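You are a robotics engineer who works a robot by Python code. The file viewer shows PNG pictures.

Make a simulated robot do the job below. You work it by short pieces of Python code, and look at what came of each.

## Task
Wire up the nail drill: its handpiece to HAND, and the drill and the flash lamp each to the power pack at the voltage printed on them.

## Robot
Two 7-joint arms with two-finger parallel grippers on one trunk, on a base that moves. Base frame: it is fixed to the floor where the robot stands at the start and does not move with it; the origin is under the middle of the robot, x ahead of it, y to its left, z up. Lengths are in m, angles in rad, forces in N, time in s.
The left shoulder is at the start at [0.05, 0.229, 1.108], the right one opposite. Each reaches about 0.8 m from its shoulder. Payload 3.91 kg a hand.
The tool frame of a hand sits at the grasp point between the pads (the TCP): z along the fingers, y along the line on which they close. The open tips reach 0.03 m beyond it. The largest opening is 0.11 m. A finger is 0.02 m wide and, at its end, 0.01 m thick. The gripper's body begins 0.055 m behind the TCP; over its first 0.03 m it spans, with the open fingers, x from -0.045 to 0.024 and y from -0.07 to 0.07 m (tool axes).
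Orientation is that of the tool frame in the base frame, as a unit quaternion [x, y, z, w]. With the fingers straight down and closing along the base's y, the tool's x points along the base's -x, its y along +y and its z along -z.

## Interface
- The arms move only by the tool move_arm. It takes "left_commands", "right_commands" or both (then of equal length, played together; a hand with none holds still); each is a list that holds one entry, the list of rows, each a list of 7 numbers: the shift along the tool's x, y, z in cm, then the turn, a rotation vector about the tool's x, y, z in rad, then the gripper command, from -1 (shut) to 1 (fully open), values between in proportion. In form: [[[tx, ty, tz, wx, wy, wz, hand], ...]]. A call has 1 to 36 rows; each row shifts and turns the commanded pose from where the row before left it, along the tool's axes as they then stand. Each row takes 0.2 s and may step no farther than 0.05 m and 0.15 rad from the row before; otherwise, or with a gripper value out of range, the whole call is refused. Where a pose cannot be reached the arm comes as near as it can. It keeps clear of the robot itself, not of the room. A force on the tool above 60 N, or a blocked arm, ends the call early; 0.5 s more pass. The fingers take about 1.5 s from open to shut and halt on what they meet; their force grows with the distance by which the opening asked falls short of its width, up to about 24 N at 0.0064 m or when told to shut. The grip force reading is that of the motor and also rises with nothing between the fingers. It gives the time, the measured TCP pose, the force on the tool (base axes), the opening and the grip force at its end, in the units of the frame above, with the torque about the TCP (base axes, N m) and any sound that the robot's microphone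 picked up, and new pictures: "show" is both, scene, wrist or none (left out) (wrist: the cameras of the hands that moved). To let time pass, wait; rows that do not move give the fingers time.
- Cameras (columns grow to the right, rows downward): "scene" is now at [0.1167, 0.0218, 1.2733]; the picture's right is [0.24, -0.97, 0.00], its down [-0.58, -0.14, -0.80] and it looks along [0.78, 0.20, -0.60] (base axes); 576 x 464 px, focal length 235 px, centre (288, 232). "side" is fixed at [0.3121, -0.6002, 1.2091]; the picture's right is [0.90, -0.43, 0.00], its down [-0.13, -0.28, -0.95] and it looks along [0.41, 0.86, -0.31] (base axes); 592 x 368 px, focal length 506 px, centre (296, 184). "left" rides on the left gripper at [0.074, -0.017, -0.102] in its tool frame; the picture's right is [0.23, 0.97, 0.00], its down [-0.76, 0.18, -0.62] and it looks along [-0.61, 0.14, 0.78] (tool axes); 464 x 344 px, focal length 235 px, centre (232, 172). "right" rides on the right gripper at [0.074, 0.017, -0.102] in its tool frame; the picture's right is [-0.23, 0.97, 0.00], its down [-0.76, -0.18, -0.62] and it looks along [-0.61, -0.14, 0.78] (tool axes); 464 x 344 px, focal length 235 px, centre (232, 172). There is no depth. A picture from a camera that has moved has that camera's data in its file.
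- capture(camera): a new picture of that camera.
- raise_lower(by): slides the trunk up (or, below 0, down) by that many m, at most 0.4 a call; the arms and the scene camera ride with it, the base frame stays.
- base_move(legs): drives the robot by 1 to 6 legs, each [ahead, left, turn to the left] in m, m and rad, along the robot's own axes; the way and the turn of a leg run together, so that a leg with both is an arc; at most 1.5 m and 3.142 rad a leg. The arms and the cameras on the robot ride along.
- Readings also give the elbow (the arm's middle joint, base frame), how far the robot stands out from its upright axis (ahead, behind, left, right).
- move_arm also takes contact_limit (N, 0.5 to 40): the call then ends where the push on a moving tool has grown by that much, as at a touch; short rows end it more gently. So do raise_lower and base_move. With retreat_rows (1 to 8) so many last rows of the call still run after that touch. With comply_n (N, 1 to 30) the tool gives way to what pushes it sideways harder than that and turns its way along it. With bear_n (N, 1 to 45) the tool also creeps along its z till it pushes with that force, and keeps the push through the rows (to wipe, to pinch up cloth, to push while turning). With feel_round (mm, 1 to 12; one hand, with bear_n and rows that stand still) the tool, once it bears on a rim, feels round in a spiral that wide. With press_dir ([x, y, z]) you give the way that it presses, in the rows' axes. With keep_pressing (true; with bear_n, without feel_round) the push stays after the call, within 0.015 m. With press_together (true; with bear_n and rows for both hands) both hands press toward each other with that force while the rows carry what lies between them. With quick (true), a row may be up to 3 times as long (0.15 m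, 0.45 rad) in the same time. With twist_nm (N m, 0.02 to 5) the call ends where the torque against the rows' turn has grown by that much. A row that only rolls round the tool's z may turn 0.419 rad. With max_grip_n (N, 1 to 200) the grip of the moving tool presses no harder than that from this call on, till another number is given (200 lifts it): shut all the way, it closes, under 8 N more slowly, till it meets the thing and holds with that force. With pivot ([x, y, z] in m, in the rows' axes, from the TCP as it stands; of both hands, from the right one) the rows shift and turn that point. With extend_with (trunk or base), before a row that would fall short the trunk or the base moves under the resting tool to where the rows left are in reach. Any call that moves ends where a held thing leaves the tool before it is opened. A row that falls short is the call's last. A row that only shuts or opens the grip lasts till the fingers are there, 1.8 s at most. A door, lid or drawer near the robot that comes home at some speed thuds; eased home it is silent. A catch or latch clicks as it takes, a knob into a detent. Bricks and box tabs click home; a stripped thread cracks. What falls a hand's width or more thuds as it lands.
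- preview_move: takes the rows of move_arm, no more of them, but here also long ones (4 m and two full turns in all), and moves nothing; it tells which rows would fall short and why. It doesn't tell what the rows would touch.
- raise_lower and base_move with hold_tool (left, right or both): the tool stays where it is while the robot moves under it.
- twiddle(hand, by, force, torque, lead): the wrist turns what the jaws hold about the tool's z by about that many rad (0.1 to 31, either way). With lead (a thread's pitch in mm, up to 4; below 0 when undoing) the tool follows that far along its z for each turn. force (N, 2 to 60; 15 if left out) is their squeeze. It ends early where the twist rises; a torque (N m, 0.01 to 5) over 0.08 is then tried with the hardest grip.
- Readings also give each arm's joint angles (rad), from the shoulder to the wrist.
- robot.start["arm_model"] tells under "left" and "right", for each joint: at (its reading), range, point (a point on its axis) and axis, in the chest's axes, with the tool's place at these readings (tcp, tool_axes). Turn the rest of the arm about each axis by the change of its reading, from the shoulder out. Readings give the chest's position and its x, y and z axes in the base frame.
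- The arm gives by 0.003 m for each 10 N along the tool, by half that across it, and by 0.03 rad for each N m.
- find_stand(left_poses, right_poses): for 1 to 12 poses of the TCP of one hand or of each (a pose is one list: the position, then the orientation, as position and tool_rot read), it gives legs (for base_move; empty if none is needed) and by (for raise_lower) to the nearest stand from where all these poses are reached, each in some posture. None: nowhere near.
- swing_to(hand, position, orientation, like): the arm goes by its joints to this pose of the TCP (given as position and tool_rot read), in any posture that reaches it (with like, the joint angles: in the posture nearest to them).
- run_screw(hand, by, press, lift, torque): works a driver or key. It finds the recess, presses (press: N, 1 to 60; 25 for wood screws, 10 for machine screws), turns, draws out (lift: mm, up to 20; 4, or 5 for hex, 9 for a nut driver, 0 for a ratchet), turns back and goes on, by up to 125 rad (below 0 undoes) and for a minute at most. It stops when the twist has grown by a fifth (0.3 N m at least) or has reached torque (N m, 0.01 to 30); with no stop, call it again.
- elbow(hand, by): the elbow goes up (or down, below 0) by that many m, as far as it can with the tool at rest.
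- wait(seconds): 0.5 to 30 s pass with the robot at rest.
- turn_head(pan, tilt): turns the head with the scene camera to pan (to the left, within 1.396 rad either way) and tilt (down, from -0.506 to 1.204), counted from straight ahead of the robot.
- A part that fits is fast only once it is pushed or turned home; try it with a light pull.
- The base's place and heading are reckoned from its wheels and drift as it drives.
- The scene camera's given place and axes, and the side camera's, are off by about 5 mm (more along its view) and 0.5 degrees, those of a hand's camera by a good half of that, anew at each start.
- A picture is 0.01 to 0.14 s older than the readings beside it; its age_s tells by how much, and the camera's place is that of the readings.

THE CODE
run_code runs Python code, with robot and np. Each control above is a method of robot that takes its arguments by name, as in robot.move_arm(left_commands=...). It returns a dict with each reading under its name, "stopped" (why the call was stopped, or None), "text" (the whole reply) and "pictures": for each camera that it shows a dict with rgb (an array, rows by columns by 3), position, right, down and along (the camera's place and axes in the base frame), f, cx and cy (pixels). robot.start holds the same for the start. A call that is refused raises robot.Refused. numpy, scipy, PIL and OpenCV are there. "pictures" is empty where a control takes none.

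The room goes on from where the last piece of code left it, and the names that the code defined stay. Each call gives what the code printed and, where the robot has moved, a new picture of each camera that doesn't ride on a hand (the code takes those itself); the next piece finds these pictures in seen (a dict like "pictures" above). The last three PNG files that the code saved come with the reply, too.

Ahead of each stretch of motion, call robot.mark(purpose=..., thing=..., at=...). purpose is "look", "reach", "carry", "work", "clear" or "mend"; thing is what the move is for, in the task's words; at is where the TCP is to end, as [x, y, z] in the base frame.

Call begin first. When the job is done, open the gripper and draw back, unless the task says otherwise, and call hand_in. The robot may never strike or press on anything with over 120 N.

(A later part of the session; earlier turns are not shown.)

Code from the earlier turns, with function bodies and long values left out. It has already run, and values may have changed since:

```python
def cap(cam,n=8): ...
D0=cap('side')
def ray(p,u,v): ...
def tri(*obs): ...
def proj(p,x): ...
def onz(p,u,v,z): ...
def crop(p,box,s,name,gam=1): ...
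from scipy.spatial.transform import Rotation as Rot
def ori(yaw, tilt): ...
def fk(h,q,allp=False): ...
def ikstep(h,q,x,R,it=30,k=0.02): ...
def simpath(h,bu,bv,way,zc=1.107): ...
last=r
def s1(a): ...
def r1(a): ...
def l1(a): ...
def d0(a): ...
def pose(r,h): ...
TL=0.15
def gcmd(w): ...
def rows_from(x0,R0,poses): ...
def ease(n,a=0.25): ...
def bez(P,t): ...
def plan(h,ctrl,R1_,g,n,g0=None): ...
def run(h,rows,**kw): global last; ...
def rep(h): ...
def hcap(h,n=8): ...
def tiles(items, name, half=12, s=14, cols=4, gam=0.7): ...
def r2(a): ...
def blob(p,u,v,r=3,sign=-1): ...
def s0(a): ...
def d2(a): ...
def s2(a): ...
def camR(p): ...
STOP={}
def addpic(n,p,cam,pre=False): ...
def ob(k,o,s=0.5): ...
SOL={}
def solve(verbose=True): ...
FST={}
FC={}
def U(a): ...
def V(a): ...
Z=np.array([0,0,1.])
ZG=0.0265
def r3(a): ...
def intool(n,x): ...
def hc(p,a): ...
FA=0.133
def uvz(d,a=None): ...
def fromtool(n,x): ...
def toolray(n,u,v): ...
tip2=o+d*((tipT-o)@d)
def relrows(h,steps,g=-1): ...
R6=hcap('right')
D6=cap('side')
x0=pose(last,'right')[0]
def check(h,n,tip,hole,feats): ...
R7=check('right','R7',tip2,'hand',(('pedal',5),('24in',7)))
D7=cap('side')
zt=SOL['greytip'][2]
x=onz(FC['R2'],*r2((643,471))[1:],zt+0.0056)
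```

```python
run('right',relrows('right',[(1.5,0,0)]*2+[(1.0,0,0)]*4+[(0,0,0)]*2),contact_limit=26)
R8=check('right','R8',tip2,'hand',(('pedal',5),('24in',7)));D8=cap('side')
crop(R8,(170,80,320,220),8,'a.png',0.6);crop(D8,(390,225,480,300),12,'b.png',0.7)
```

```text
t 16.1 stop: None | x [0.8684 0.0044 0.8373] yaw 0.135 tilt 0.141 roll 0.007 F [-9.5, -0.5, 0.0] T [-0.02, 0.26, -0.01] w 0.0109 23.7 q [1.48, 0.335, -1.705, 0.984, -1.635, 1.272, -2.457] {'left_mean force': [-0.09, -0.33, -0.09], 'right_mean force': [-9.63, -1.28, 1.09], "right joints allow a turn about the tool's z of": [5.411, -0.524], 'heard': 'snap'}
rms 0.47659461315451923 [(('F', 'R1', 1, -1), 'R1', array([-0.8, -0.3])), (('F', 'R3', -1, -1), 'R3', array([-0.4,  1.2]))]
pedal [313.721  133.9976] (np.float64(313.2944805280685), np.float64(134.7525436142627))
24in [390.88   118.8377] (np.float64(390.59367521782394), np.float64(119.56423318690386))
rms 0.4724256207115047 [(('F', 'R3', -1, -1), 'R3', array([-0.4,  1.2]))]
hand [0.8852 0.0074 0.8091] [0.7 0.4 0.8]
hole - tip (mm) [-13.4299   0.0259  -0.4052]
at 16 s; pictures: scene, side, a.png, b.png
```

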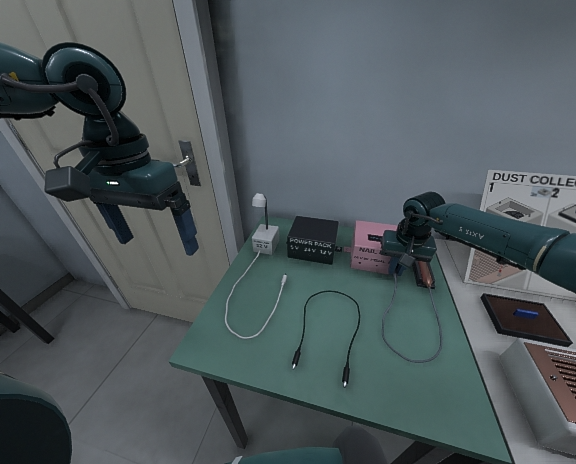

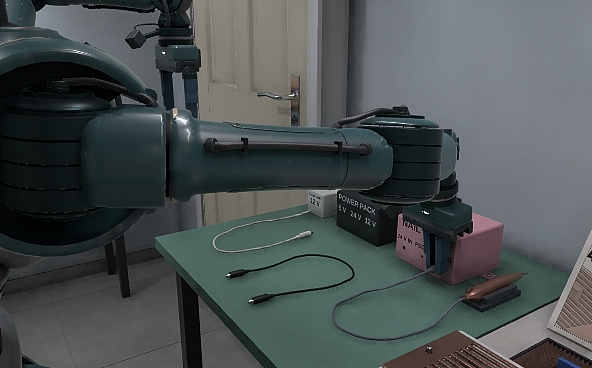

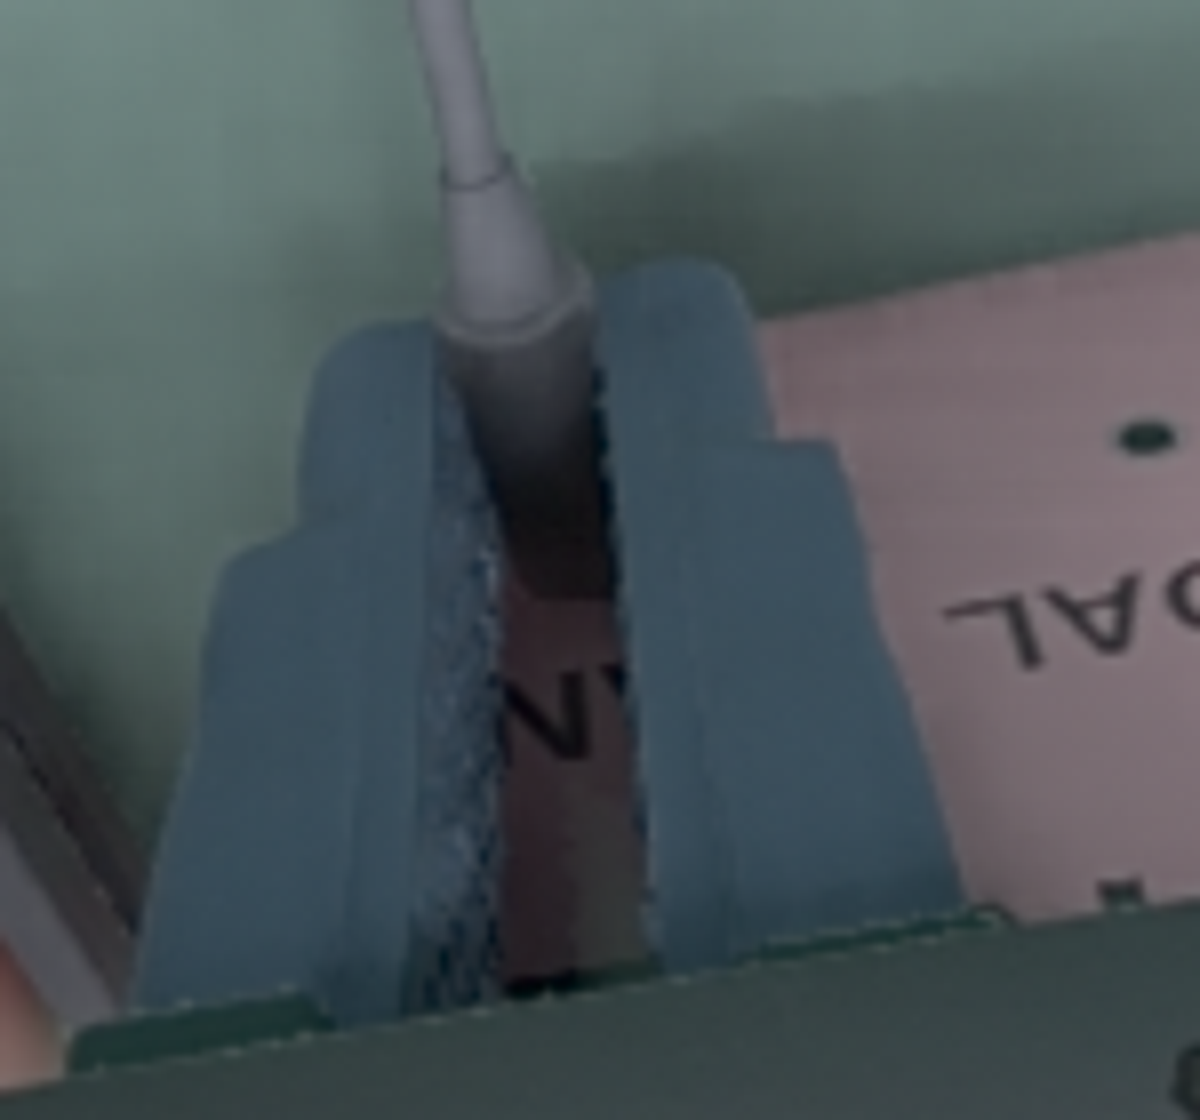

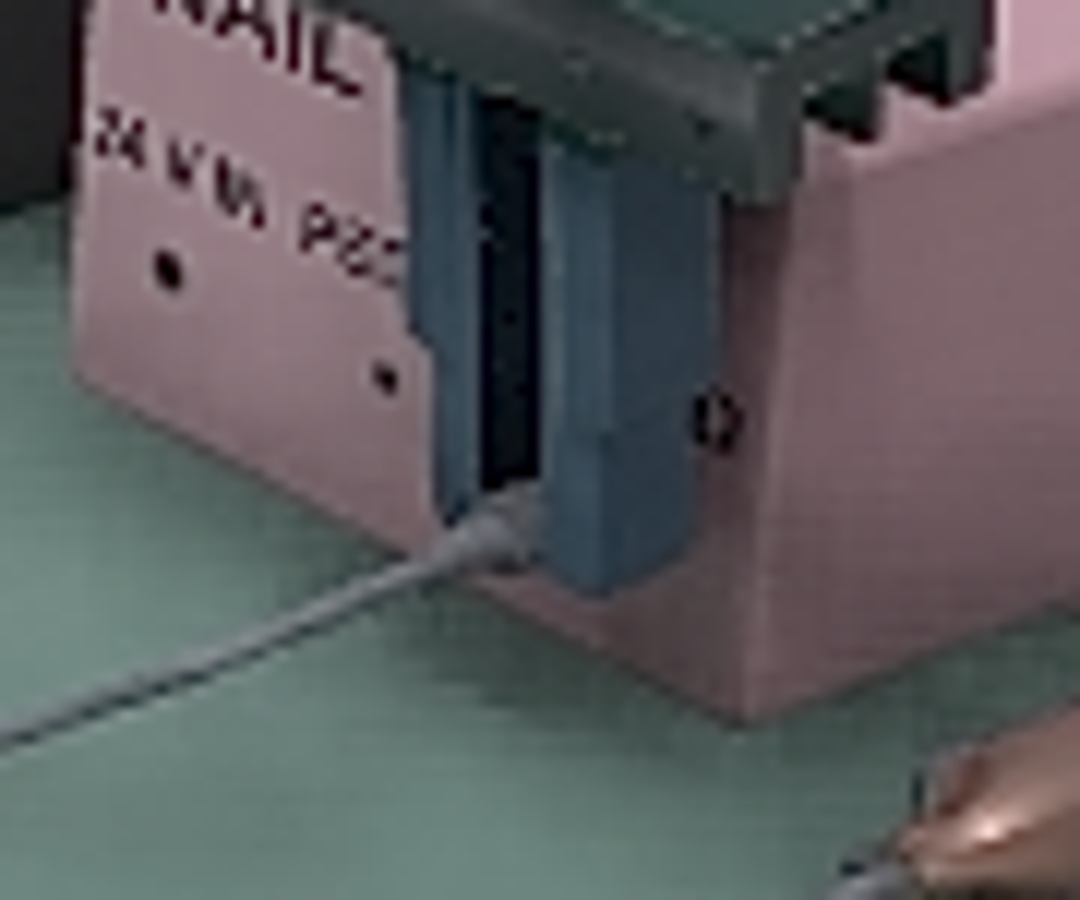

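```python
robot.mark(purpose="work",thing="light pull on handpiece plug",at=list(pose(last,'right')[0]-0.001*U(FA)))
run('right',relrows('right',[(-2,0,0),(-1.3,0,0),(-0.8,0,0)]+[(0,0,0)]*3))
p=hcap('right',3);print(blob(p,313.3,134.8,5)[1:])
```

```text
t 17.6 stop: None | x [0.8681 0.0044 0.837 ] yaw 0.135 tilt 0.153 roll 0.010 F [2.9, 1.5, 0.0] T [0.02, -0.04, 0.01] w 0.0109 24.3 q [1.482, 0.349, -1.707, 1.012, -1.648, 1.262, -2.438] {'left_mean force': [0.51, -0.14, 0.25], 'right_mean force': [-0.13, 0.33, -0.9], "right joints allow a turn about the tool's z of": [5.411, -0.524]}
(np.float64(313.29041139638633), np.float64(134.70534495940228))
at 18 s; pictures: scene, side
```

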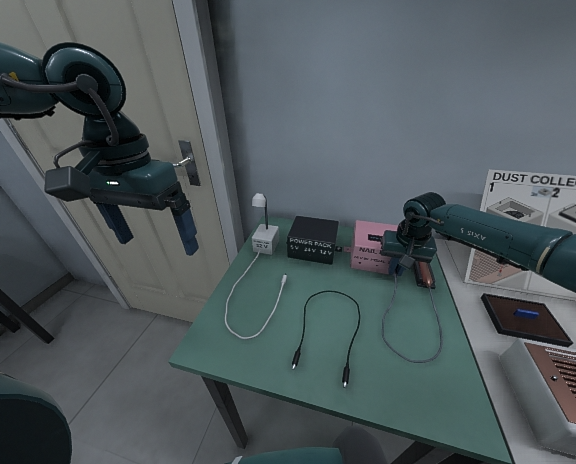

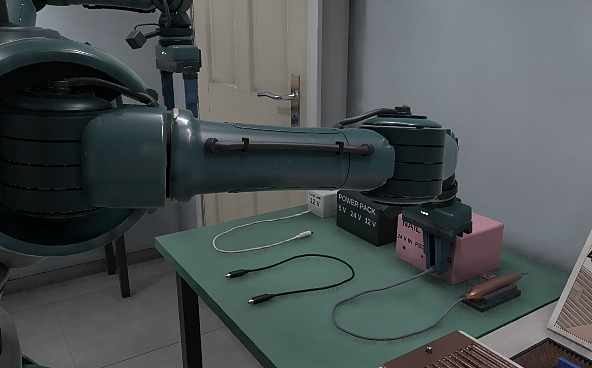

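```python
run('right',relrows('right',[(-1.2,0,0)]+[(0,0,0)]*3))
p=hcap('right',3);print(blob(p,313.3,134.8,5)[1:])
```

```text
t 18.4 stop: None | x [0.868  0.0043 0.8369] yaw 0.135 tilt 0.155 roll 0.010 F [5.0, 1.0, -1.9] T [0.03, -0.11, 0.03] w 0.0109 24.0 q [1.484, 0.353, -1.709, 1.019, -1.651, 1.257, -2.435] {'left_mean force': [0.04, 0.17, -0.07], 'right_mean force': [4.98, 2.02, -0.97], "right joints allow a turn about the tool's z of": [5.411, -0.524]}
(np.float64(313.29900703750127), np.float64(134.762855490215))
at 18 s; pictures: scene, side
```

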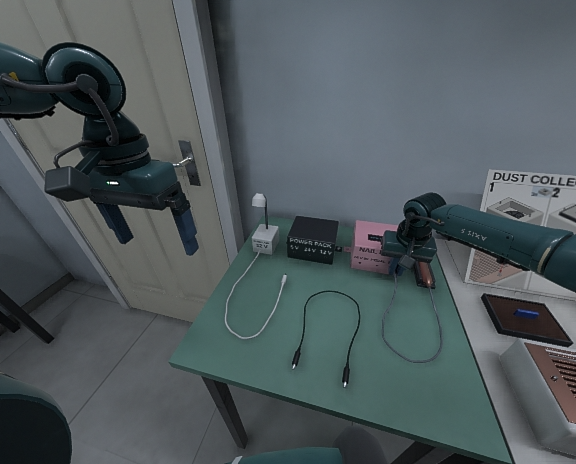

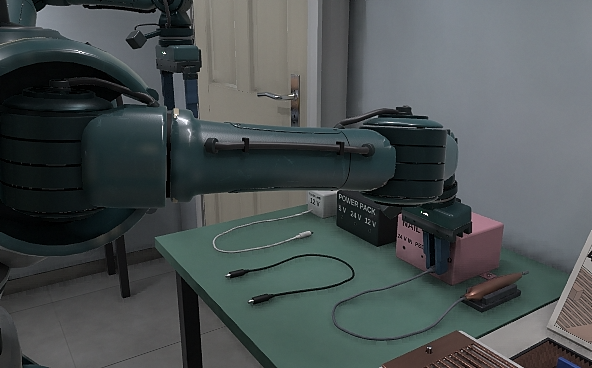

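```python
def plan2(h,ctrl,y0,y1,g,n,skip0=0,skip1=0,a=0.25,ay=0.1,tl=TL):
    x0,R0_=pose(last,h);err=(R0_*ori(y0,tl).inv()).as_rotvec()
    sy=np.r_[np.zeros(skip0),ease(n-skip0-skip1,ay),np.ones(skip1)]
    ps=[(bez([x0]+list(ctrl),s),Rot.from_rotvec(err*(1-t))*ori(y0+(y1-y0)*t,tl),g) for s,t in zip(ease(n,a),sy)]
    rows=rows_from(x0,R0_,ps);A=np.array(rows)
    print('max step',np.linalg.norm(A[:,:3],axis=1).max(),np.linalg.norm(A[:,3:6],axis=1).max())
    return rows,ps
x0=pose(last,'right')[0]
robot.mark(purpose="clear",thing="handpiece plug",at=list(x0))
run('right',[[0,0,0,0,0,0,gcmd(0.032)]])
d=SOL['blkRtip']-SOL['blkR'];yb=np.arctan2(d[1],d[0]);yb=yb-2*np.pi if yb>0 else yb;print(yb)
xg=SOL['blkR']-0.002*U(yb)-ori(yb,TL).apply([0,0,ZG]);xp=xg+0.04*Z
rows,ps=plan2('right',[x0+0.10*Z-0.05*U(FA),xp+0.06*Z+0.04*U(FA),xp],FA,yb,gcmd(0.032),27,skip0=2,a=0.15)
print([ (uvz(p[0]-x0)*1000).round(0) for p in ps[:8]])
pv=robot.preview_move(right_commands=[rows])['text'];print(pv)
if pv.startswith('every row'):
    robot.mark(purpose="reach",thing="black lead's plug for the drill",at=list(xg))
    run('right',rows)
    R9=hcap('right');addpic('R9',R9,'right');D9=cap('side');addpic('D9',D9,'side');print(xp,STOP['R9'][0])
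    crop(R9,(170,50,320,180),8,'a.png',0.6);crop(D9,(390,225,480,300),12,'b.png',0.7);crop(D0,(215,260,295,315),16,'c.png',0.6)
```

```text
t 20.3 stop: None | x [0.8679 0.0051 0.8372] yaw 0.137 tilt 0.151 roll 0.006 F [0.3, 0.2, 1.1] T [-0.02, 0.0, -0.04] w 0.0317 0.0 q [1.484, 0.344, -1.705, 1.004, -1.644, 1.267, -2.445] {'left_mean force': [0.18, 0.19, -0.04], 'right_mean force': [0.02, -0.18, -0.01], "right joints allow a turn about the tool's z of": [5.411, -0.524]}
-3.0925560834852175
max step 1.6663574102406964 0.14350462824378124
[array([-1.,  1.,  2.]), array([-4.,  1.,  7.]), array([-8.,  1., 14.]), array([-16.,   3.,  24.]), array([-26.,   6.,  33.]), array([-37.,   9.,  42.]), array([-49.,  14.,  49.]), array([-62.,  19.,  55.])]
every row is in reach
t 26.0 stop: None | x [0.5797 0.0773 0.8504] yaw -3.098 tilt 0.148 roll -0.003 F [0.3, 0.4, 0.1] T [0.01, -0.02, -0.02] w 0.0317 0.0 q [1.478, 0.408, -1.698, 1.925, -1.56, 1.438, 1.613] {"right joints allow a turn about the tool's z of": [1.396, -4.538]}
[0.5807 0.0774 0.8517] [0.5793 0.078  0.8501]
at 26 s; pictures: scene, side, a.png, b.png, c.png
```

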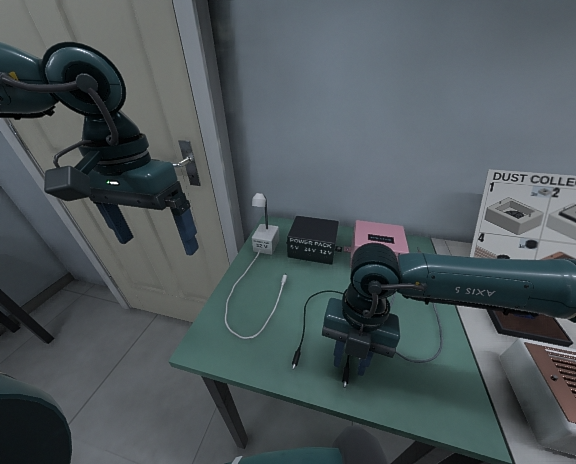

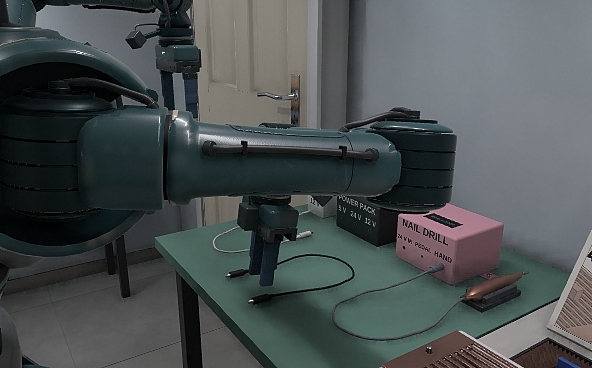

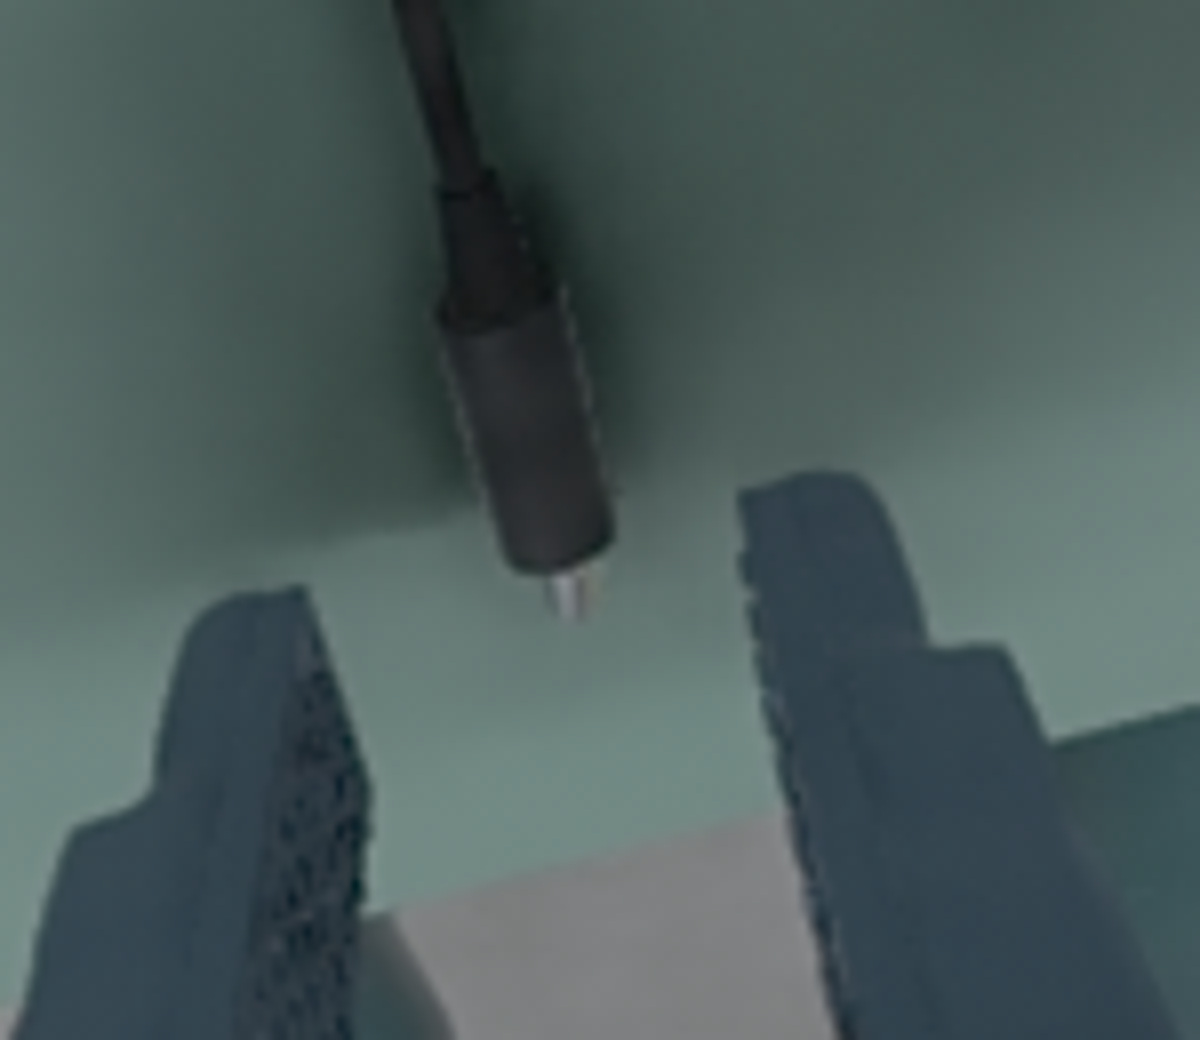

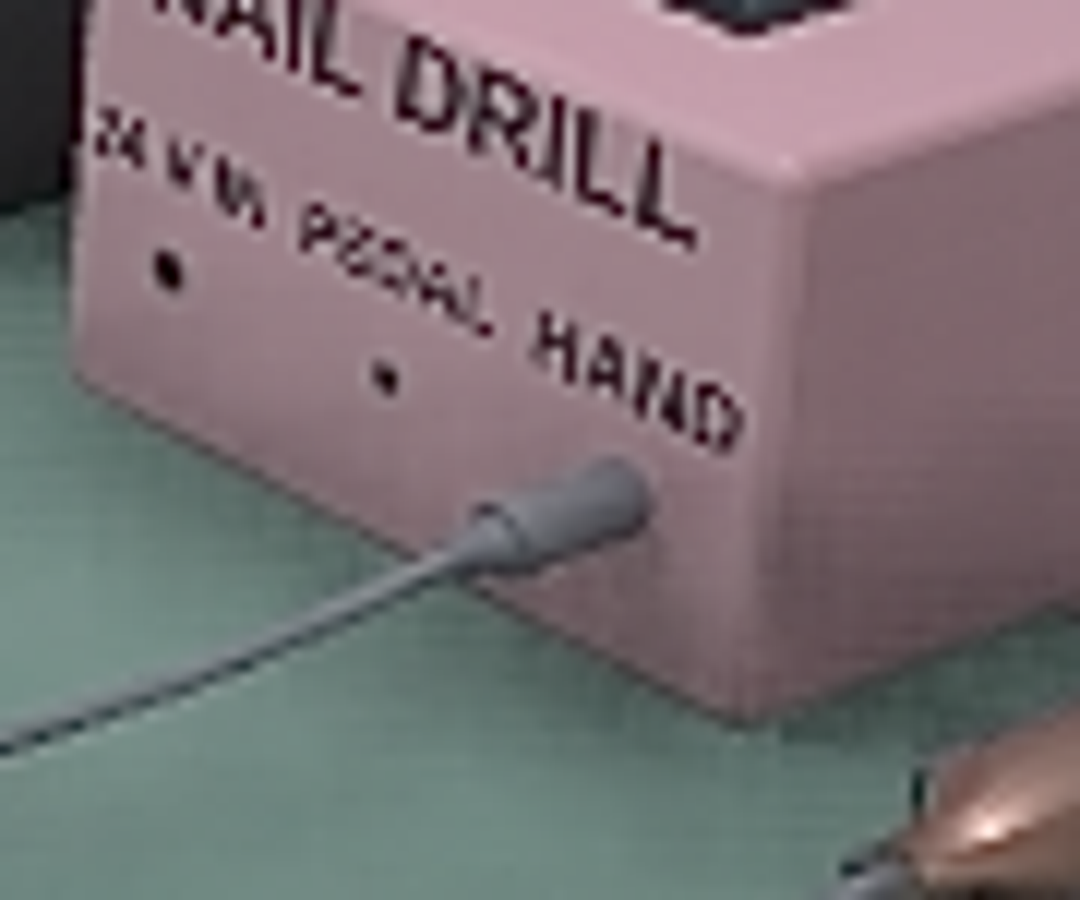

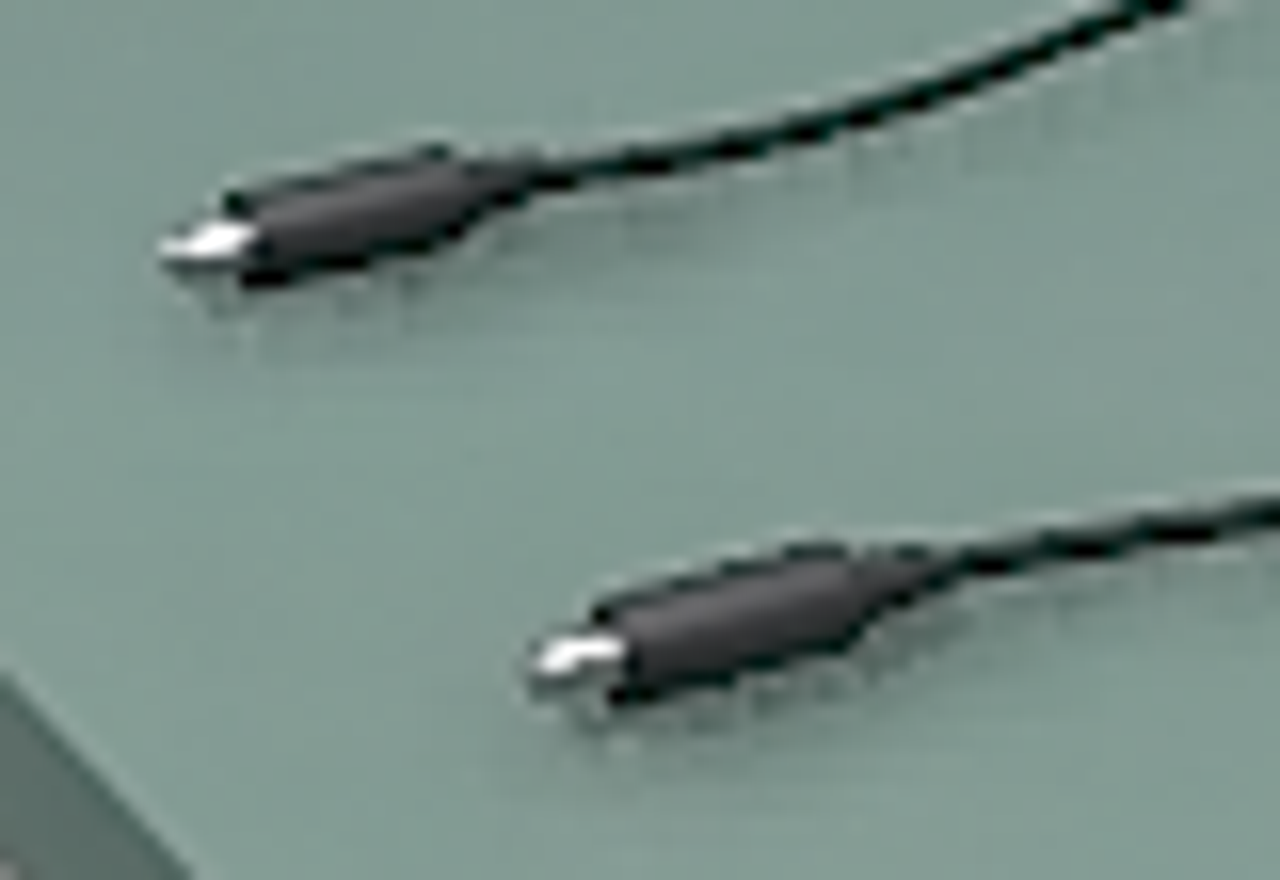

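```python
def r9(a): return (R9,170+a[0]/8,50+a[1]/8)
ob('blkRtip',r9((575,607)),0.8);ob('blkR',r9((528,420)),1.0)
ob(('F','R9',1,1),r9((736,490)),0.4);ob(('F','R9',1,-1),r9((303,584)),0.4)
solve(['blkR','blkRtip','greytip','right','24in'])
zt=SOL['blkR'][2]
Q={k:onz(FC['R9'],*r9(a)[1:],zt+dz) for k,a,dz in (('neck',(466,178),0),('rear',(499,303),0),('front',(560,571),0.0056),('tip',(575,607),0),('l1',(437,320),0),('l2',(504,552),0),('r1',(561,286),0),('r2',(616,524),0))}
print(Q)
d=Q['tip']-Q['neck'];print(np.arctan2(d[1],d[0]),np.linalg.norm(Q['l1']-Q['r1']),np.linalg.norm(Q['l2']-Q['r2']))
d=Q['l2']+Q['r2']-Q['l1']-Q['r1'];print(np.arctan2(d[1],d[0]));print(FST['R9'][0])
```

```text
rms 0.47977162053893135 [(('F', 'R1', 1, -1), 'R1', array([-0.9, -0.3])), (('F', 'R2', -1, -1), 'R2', array([-0.2,  0.8])), (('F', 'R3', -1, -1), 'R3', array([-0.5,  1.3]))]
right [-0.0037  0.0025  0.0019 -0.0039 -0.001   0.    ] [0.3 0.4 0.6 2.1 2.1 1.9]
24in [0.8731 0.0987 0.8093] [0.6 0.6 0.8]
greytip [0.7858 0.0205 0.7857] [0.7 0.4 0.8]
blkRtip [0.5531 0.0765 0.7857] [0.7 0.7 0.9]
blkR [0.5745 0.0775 0.7858] [0.7 0.7 0.9]
{'neck': array([0.5974, 0.0789, 0.7858]), 'rear': array([0.5861, 0.0782, 0.7858]), 'front': array([0.5615, 0.077 , 0.7914]), 'tip': array([0.553 , 0.0766, 0.7858]), 'l1': array([0.5856, 0.0838, 0.7858]), 'l2': array([0.5608, 0.0823, 0.7858]), 'r1': array([0.5866, 0.0727, 0.7858]), 'r2': array([0.5618, 0.0712, 0.7858])}
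-3.089078092810805 0.01118806181975703 0.011135508888465763
-3.083617510151295
[0.5794 0.0778 0.85  ]
at 26 s; pictures: none, as the robot has not moved
```

```python
yb=-3.087;Rg=ori(yb,TL)
xg=Q['rear']+0.0102*U(yb)-Rg.apply([0,0,ZG]);print(xg)
def planF(n_,ctrl,R1_,g,n):
    x0,R0_=FST[n_][0],Rot.from_matrix(FST[n_][1]);d=(R1_*R0_.inv()).as_rotvec()
    return rows_from(x0,R0_,[(bez([x0]+list(ctrl),s),Rot.from_rotvec(d*s)*R0_,g) for s in ease(n)])
robot.mark(purpose="reach",thing="black lead's plug for the drill",at=list(xg))
run('right',planF('R9',[xg+0.02*Z,xg],Rg,gcmd(0.024),5)+[[0,0,0,0,0,0,-1]])
R10=hcap('right');addpic('R10',R10,'right');D10=cap('side');addpic('D10',D10,'side');S10=cap('scene');print(STOP['R10'][0])
crop(R10,(170,70,320,200),8,'a.png',0.6);crop(D10,(215,260,295,315),16,'c.png',0.6)
```

```text
[0.5799 0.0779 0.812 ]
t 28.1 stop: None | x [0.5812 0.077  0.8115] yaw -3.083 tilt 0.148 roll -0.000 F [0.5, 0.8, -1.2] T [0.01, 0.0, -0.01] w 0.0104 24.8 q [1.429, 0.391, -1.766, 1.883, -1.625, 1.372, 1.585] {"right joints allow a turn about the tool's z of": [1.396, -4.538]}
[0.5807 0.0769 0.812 ]
at 28 s; pictures: scene, side, a.png, c.png
```

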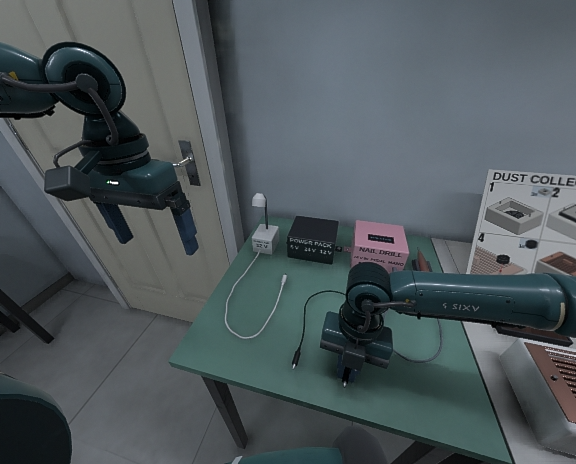

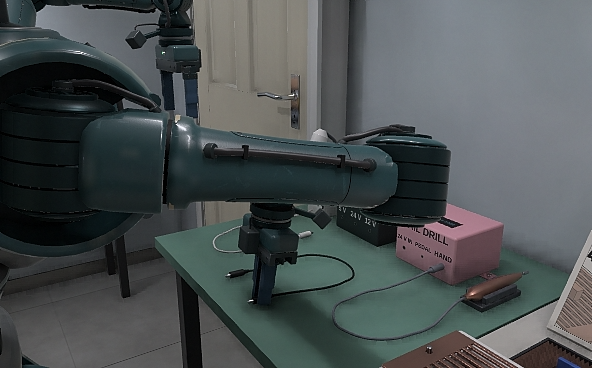

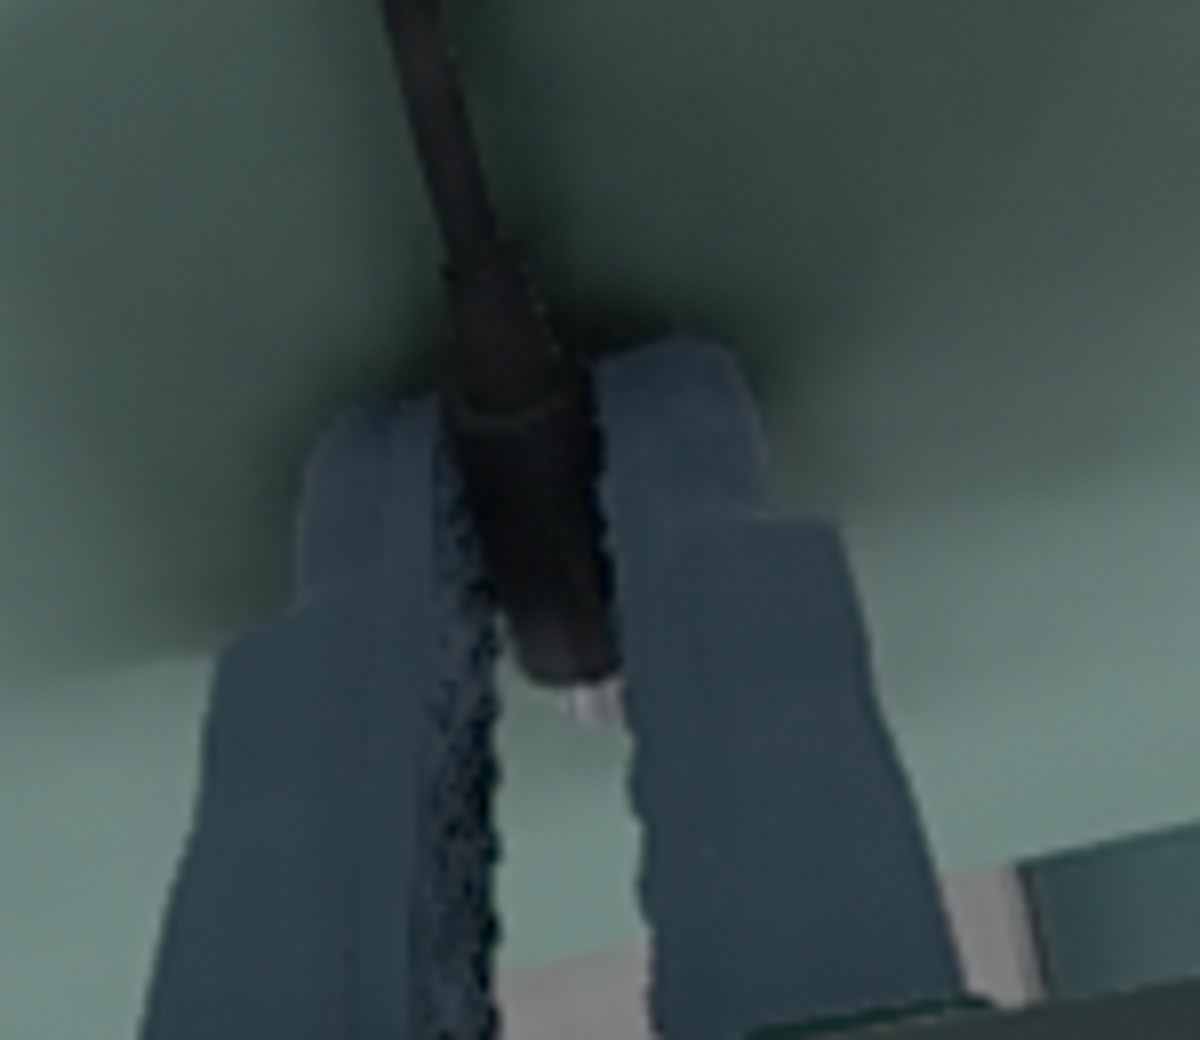

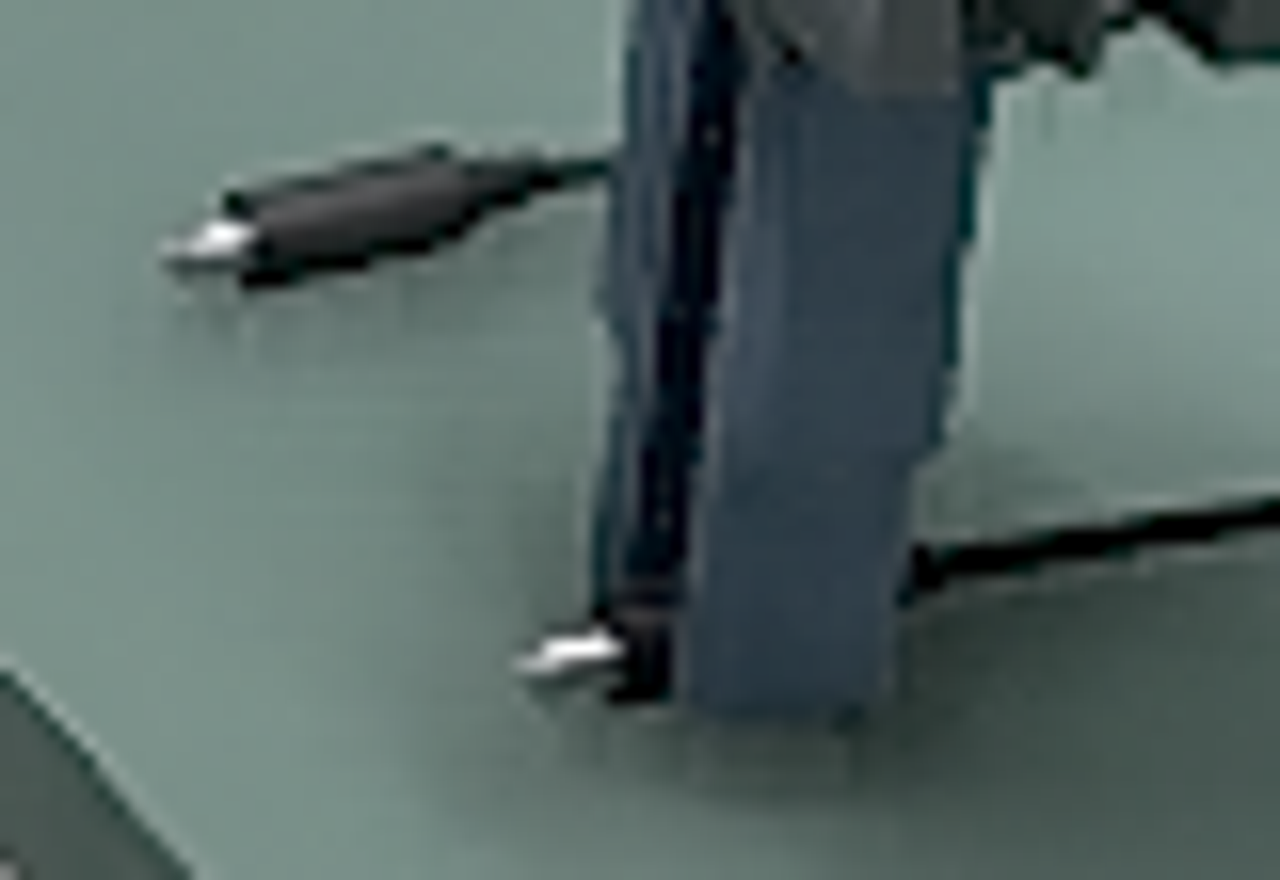

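```python
ob('blkRtip',hc(R10,(599,712)),1.0);solve(['blkRtip'])
tipB=intool('R10',onz(FC['R10'],*hc(0,(599,712))[1:],SOL['blkRtip'][2]));print(tipB,intool('R10',SOL['blkRtip']))
Ri=ori(FA,TL);xt=SOL['24in']-0.008*U(FA)-Ri.apply(tipB);x0=pose(last,'right')[0]
rows,ps=plan2('right',[x0+0.07*Z,[0.585,0.01,0.87],[0.65,0.02,0.865],xt-0.09*U(FA)+0.004*Z,xt],yb,FA,-1,29,skip0=1,skip1=3,a=0.15)
print(np.array([p[0] for p in ps[::3]]))
pv=robot.preview_move(right_commands=[rows])['text'];print(pv)
if pv.startswith('every row'):
    robot.mark(purpose="carry",thing="black lead's plug to the drill's 24 V IN",at=list(xt))
    run('right',rows)
    R11=hcap('right');addpic('R11',R11,'right');D11=cap('side');addpic('D11',D11,'side');print(xt,STOP['R11'][0])
    crop(R11,(120,60,464,230),4,'a.png',0.6);crop(D11,(360,210,450,285),12,'b.png',0.7);crop(R11,(170,70,320,200),8,'c.png',0.6)
```

```text
rms 0.48079509964259337 [(('F', 'R1', 1, -1), 'R1', array([-0.9, -0.4])), (('F', 'R2', -1, -1), 'R2', array([-0.2,  0.8])), (('F', 'R3', -1, -1), 'R3', array([-0.5,  1.3]))]
blkRtip [0.5533 0.0761 0.7855] [0.7 0.6 0.8]
[-0.0225 -0.0001  0.0304] [-0.023  -0.0005  0.0305]
max step 1.928802889229828 0.14292677112795055
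[[0.5812 0.077  0.8133]
 [0.5817 0.0737 0.8338]
 [0.5865 0.0607 0.8548]
 [0.5995 0.0471 0.8634]
 [0.6229 0.0398 0.8642]
 [0.6569 0.0419 0.86  ]
 [0.7004 0.0532 0.8531]
 [0.7511 0.0705 0.8452]
 [0.8054 0.0874 0.8384]
 [0.8365 0.0938 0.836 ]]
every row is in reach
t 34.4 stop: None | x [0.8383 0.0952 0.8366] yaw 0.134 tilt 0.152 roll -0.004 F [0.7, 0.2, -0.2] T [-0.03, 0.04, -0.05] w 0.0104 23.8 q [1.497, 0.147, -1.749, 0.963, -1.642, 1.278, -2.281] {"right joints allow a turn about the tool's z of": [5.236, -0.698]}
[0.8385 0.0941 0.8359] [0.8383 0.0949 0.8367]
at 34 s; pictures: scene, side, a.png, b.png, c.png
```

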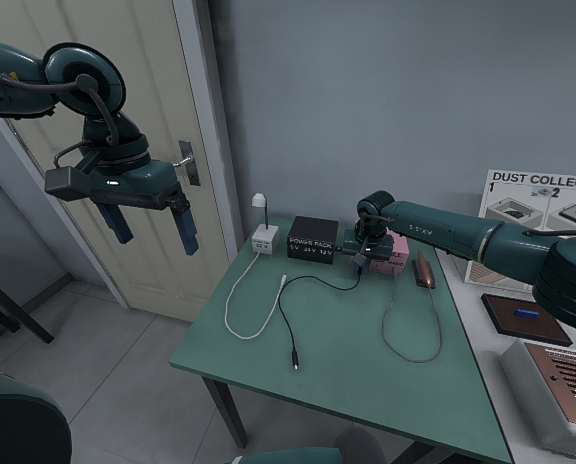

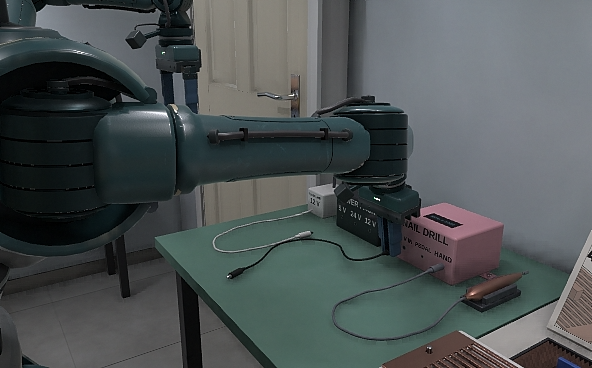

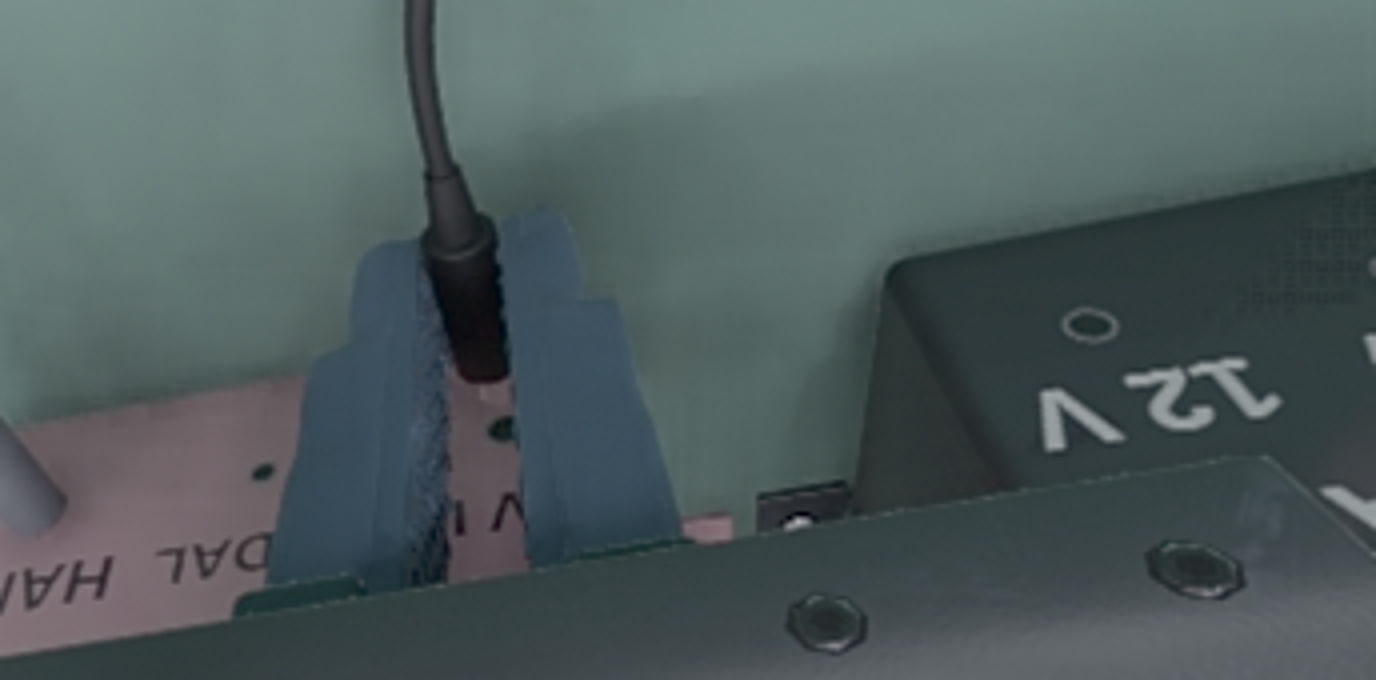

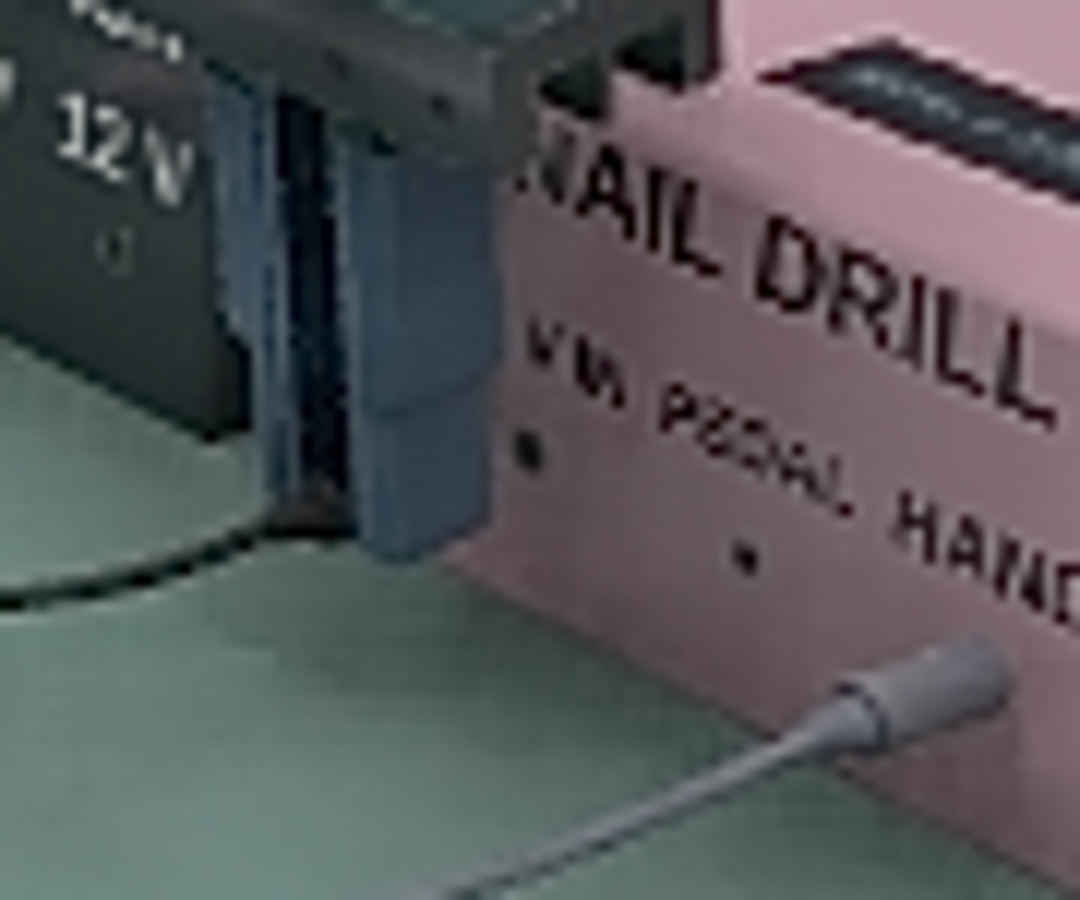

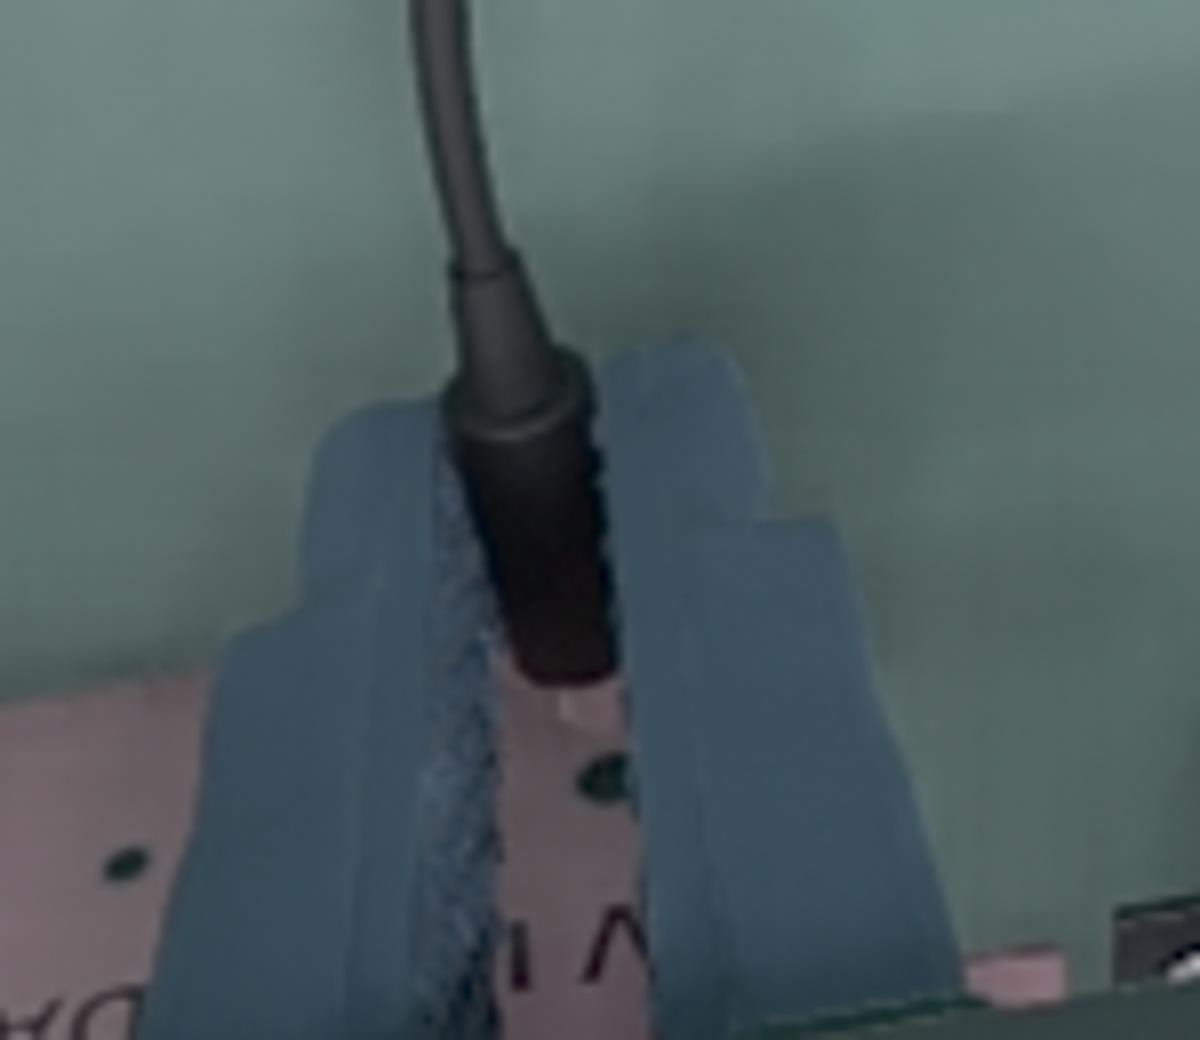

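```python
ob('pedal',blob(*hc(R11,(126,863)),r=4.5),0.2);ob('24in',hc(R11,(611,776)),0.4);ob('12',(R11,120+1090.5/4,60+325.5/4),0.3)
ob('12',(D11,360+115/12,210+251/12),0.4)
ob(('T','R11','fo'),(D11,360+400/12,210+565/12),0.5);ob(('T','R11','ff'),(D11,360+491/12,210+524/12),0.5)
solve(['24in','12','24'])
print('hole - tip (mm)',uvz(SOL['24in']-fromtool('R11',tipB))*1000)
for k in ('hand','24in','12','24'):print(uvz(SOL[k]))
```

```text
rms 0.4764020632112553 [(('F', 'R1', 1, -1), 'R1', array([-0.9, -0.3])), (('F', 'R2', -1, -1), 'R2', array([-0.2,  0.8])), (('F', 'R3', -1, -1), 'R3', array([-0.5,  1.3]))]
24in [0.8733 0.0988 0.8092] [0.6 0.4 0.7]
24 [0.8543 0.2424 0.8092] [1.9 2.  0.7]
12 [0.8607 0.196  0.8092] [0.7 0.8 0.7]
hole - tip (mm) [ 8.996  -0.4982 -0.6172]
[ 0.8787 -0.11    0.8092]
[ 0.8787 -0.0179  0.8092]
[0.8791 0.0802 0.8092]
[0.8789 0.1269 0.8092]
at 34 s; pictures: none, as the robot has not moved
```

```python
run('right',relrows('right',[(3.5,-0.4,-0.5),(2.5,-0.1,-0.1),(1.2,0,0)]))
R12=check('right','R12',tipB,'24in',(('pedal',4.5),));D12=cap('side')
crop(R12,(210,130,290,200),14,'a.png',0.6);crop(D12,(360,210,450,285),12,'b.png',0.7)
```

```text
t 35.3 stop: None | x [0.8445 0.0959 0.8346] yaw 0.134 tilt 0.150 roll -0.004 F [0.2, -0.2, 0.3] T [0.0, 0.02, 0.01] w 0.0104 24.1 q [1.492, 0.122, -1.744, 0.904, -1.635, 1.278, -2.318] {"right joints allow a turn about the tool's z of": [5.236, -0.524]}
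rms 0.4764020632112553 [(('F', 'R1', 1, -1), 'R1', array([-0.9, -0.3])), (('F', 'R2', -1, -1), 'R2', array([-0.2,  0.8])), (('F', 'R3', -1, -1), 'R3', array([-0.5,  1.3]))]
pedal [181.4877 173.8135] (np.float64(181.40755095284794), np.float64(172.65344255741758))
rms 0.4741548071697793 [(('F', 'R1', 1, -1), 'R1', array([-0.9, -0.4])), (('F', 'R2', -1, -1), 'R2', array([-0.2,  0.8])), (('F', 'R3', -1, -1), 'R3', array([-0.5,  1.3]))]
24in [0.8733 0.0988 0.8091] [0.5 0.4 0.7]
hole - tip (mm) [ 1.7085 -0.939   0.2858]
at 35 s; pictures: scene, side, a.png, b.png
```

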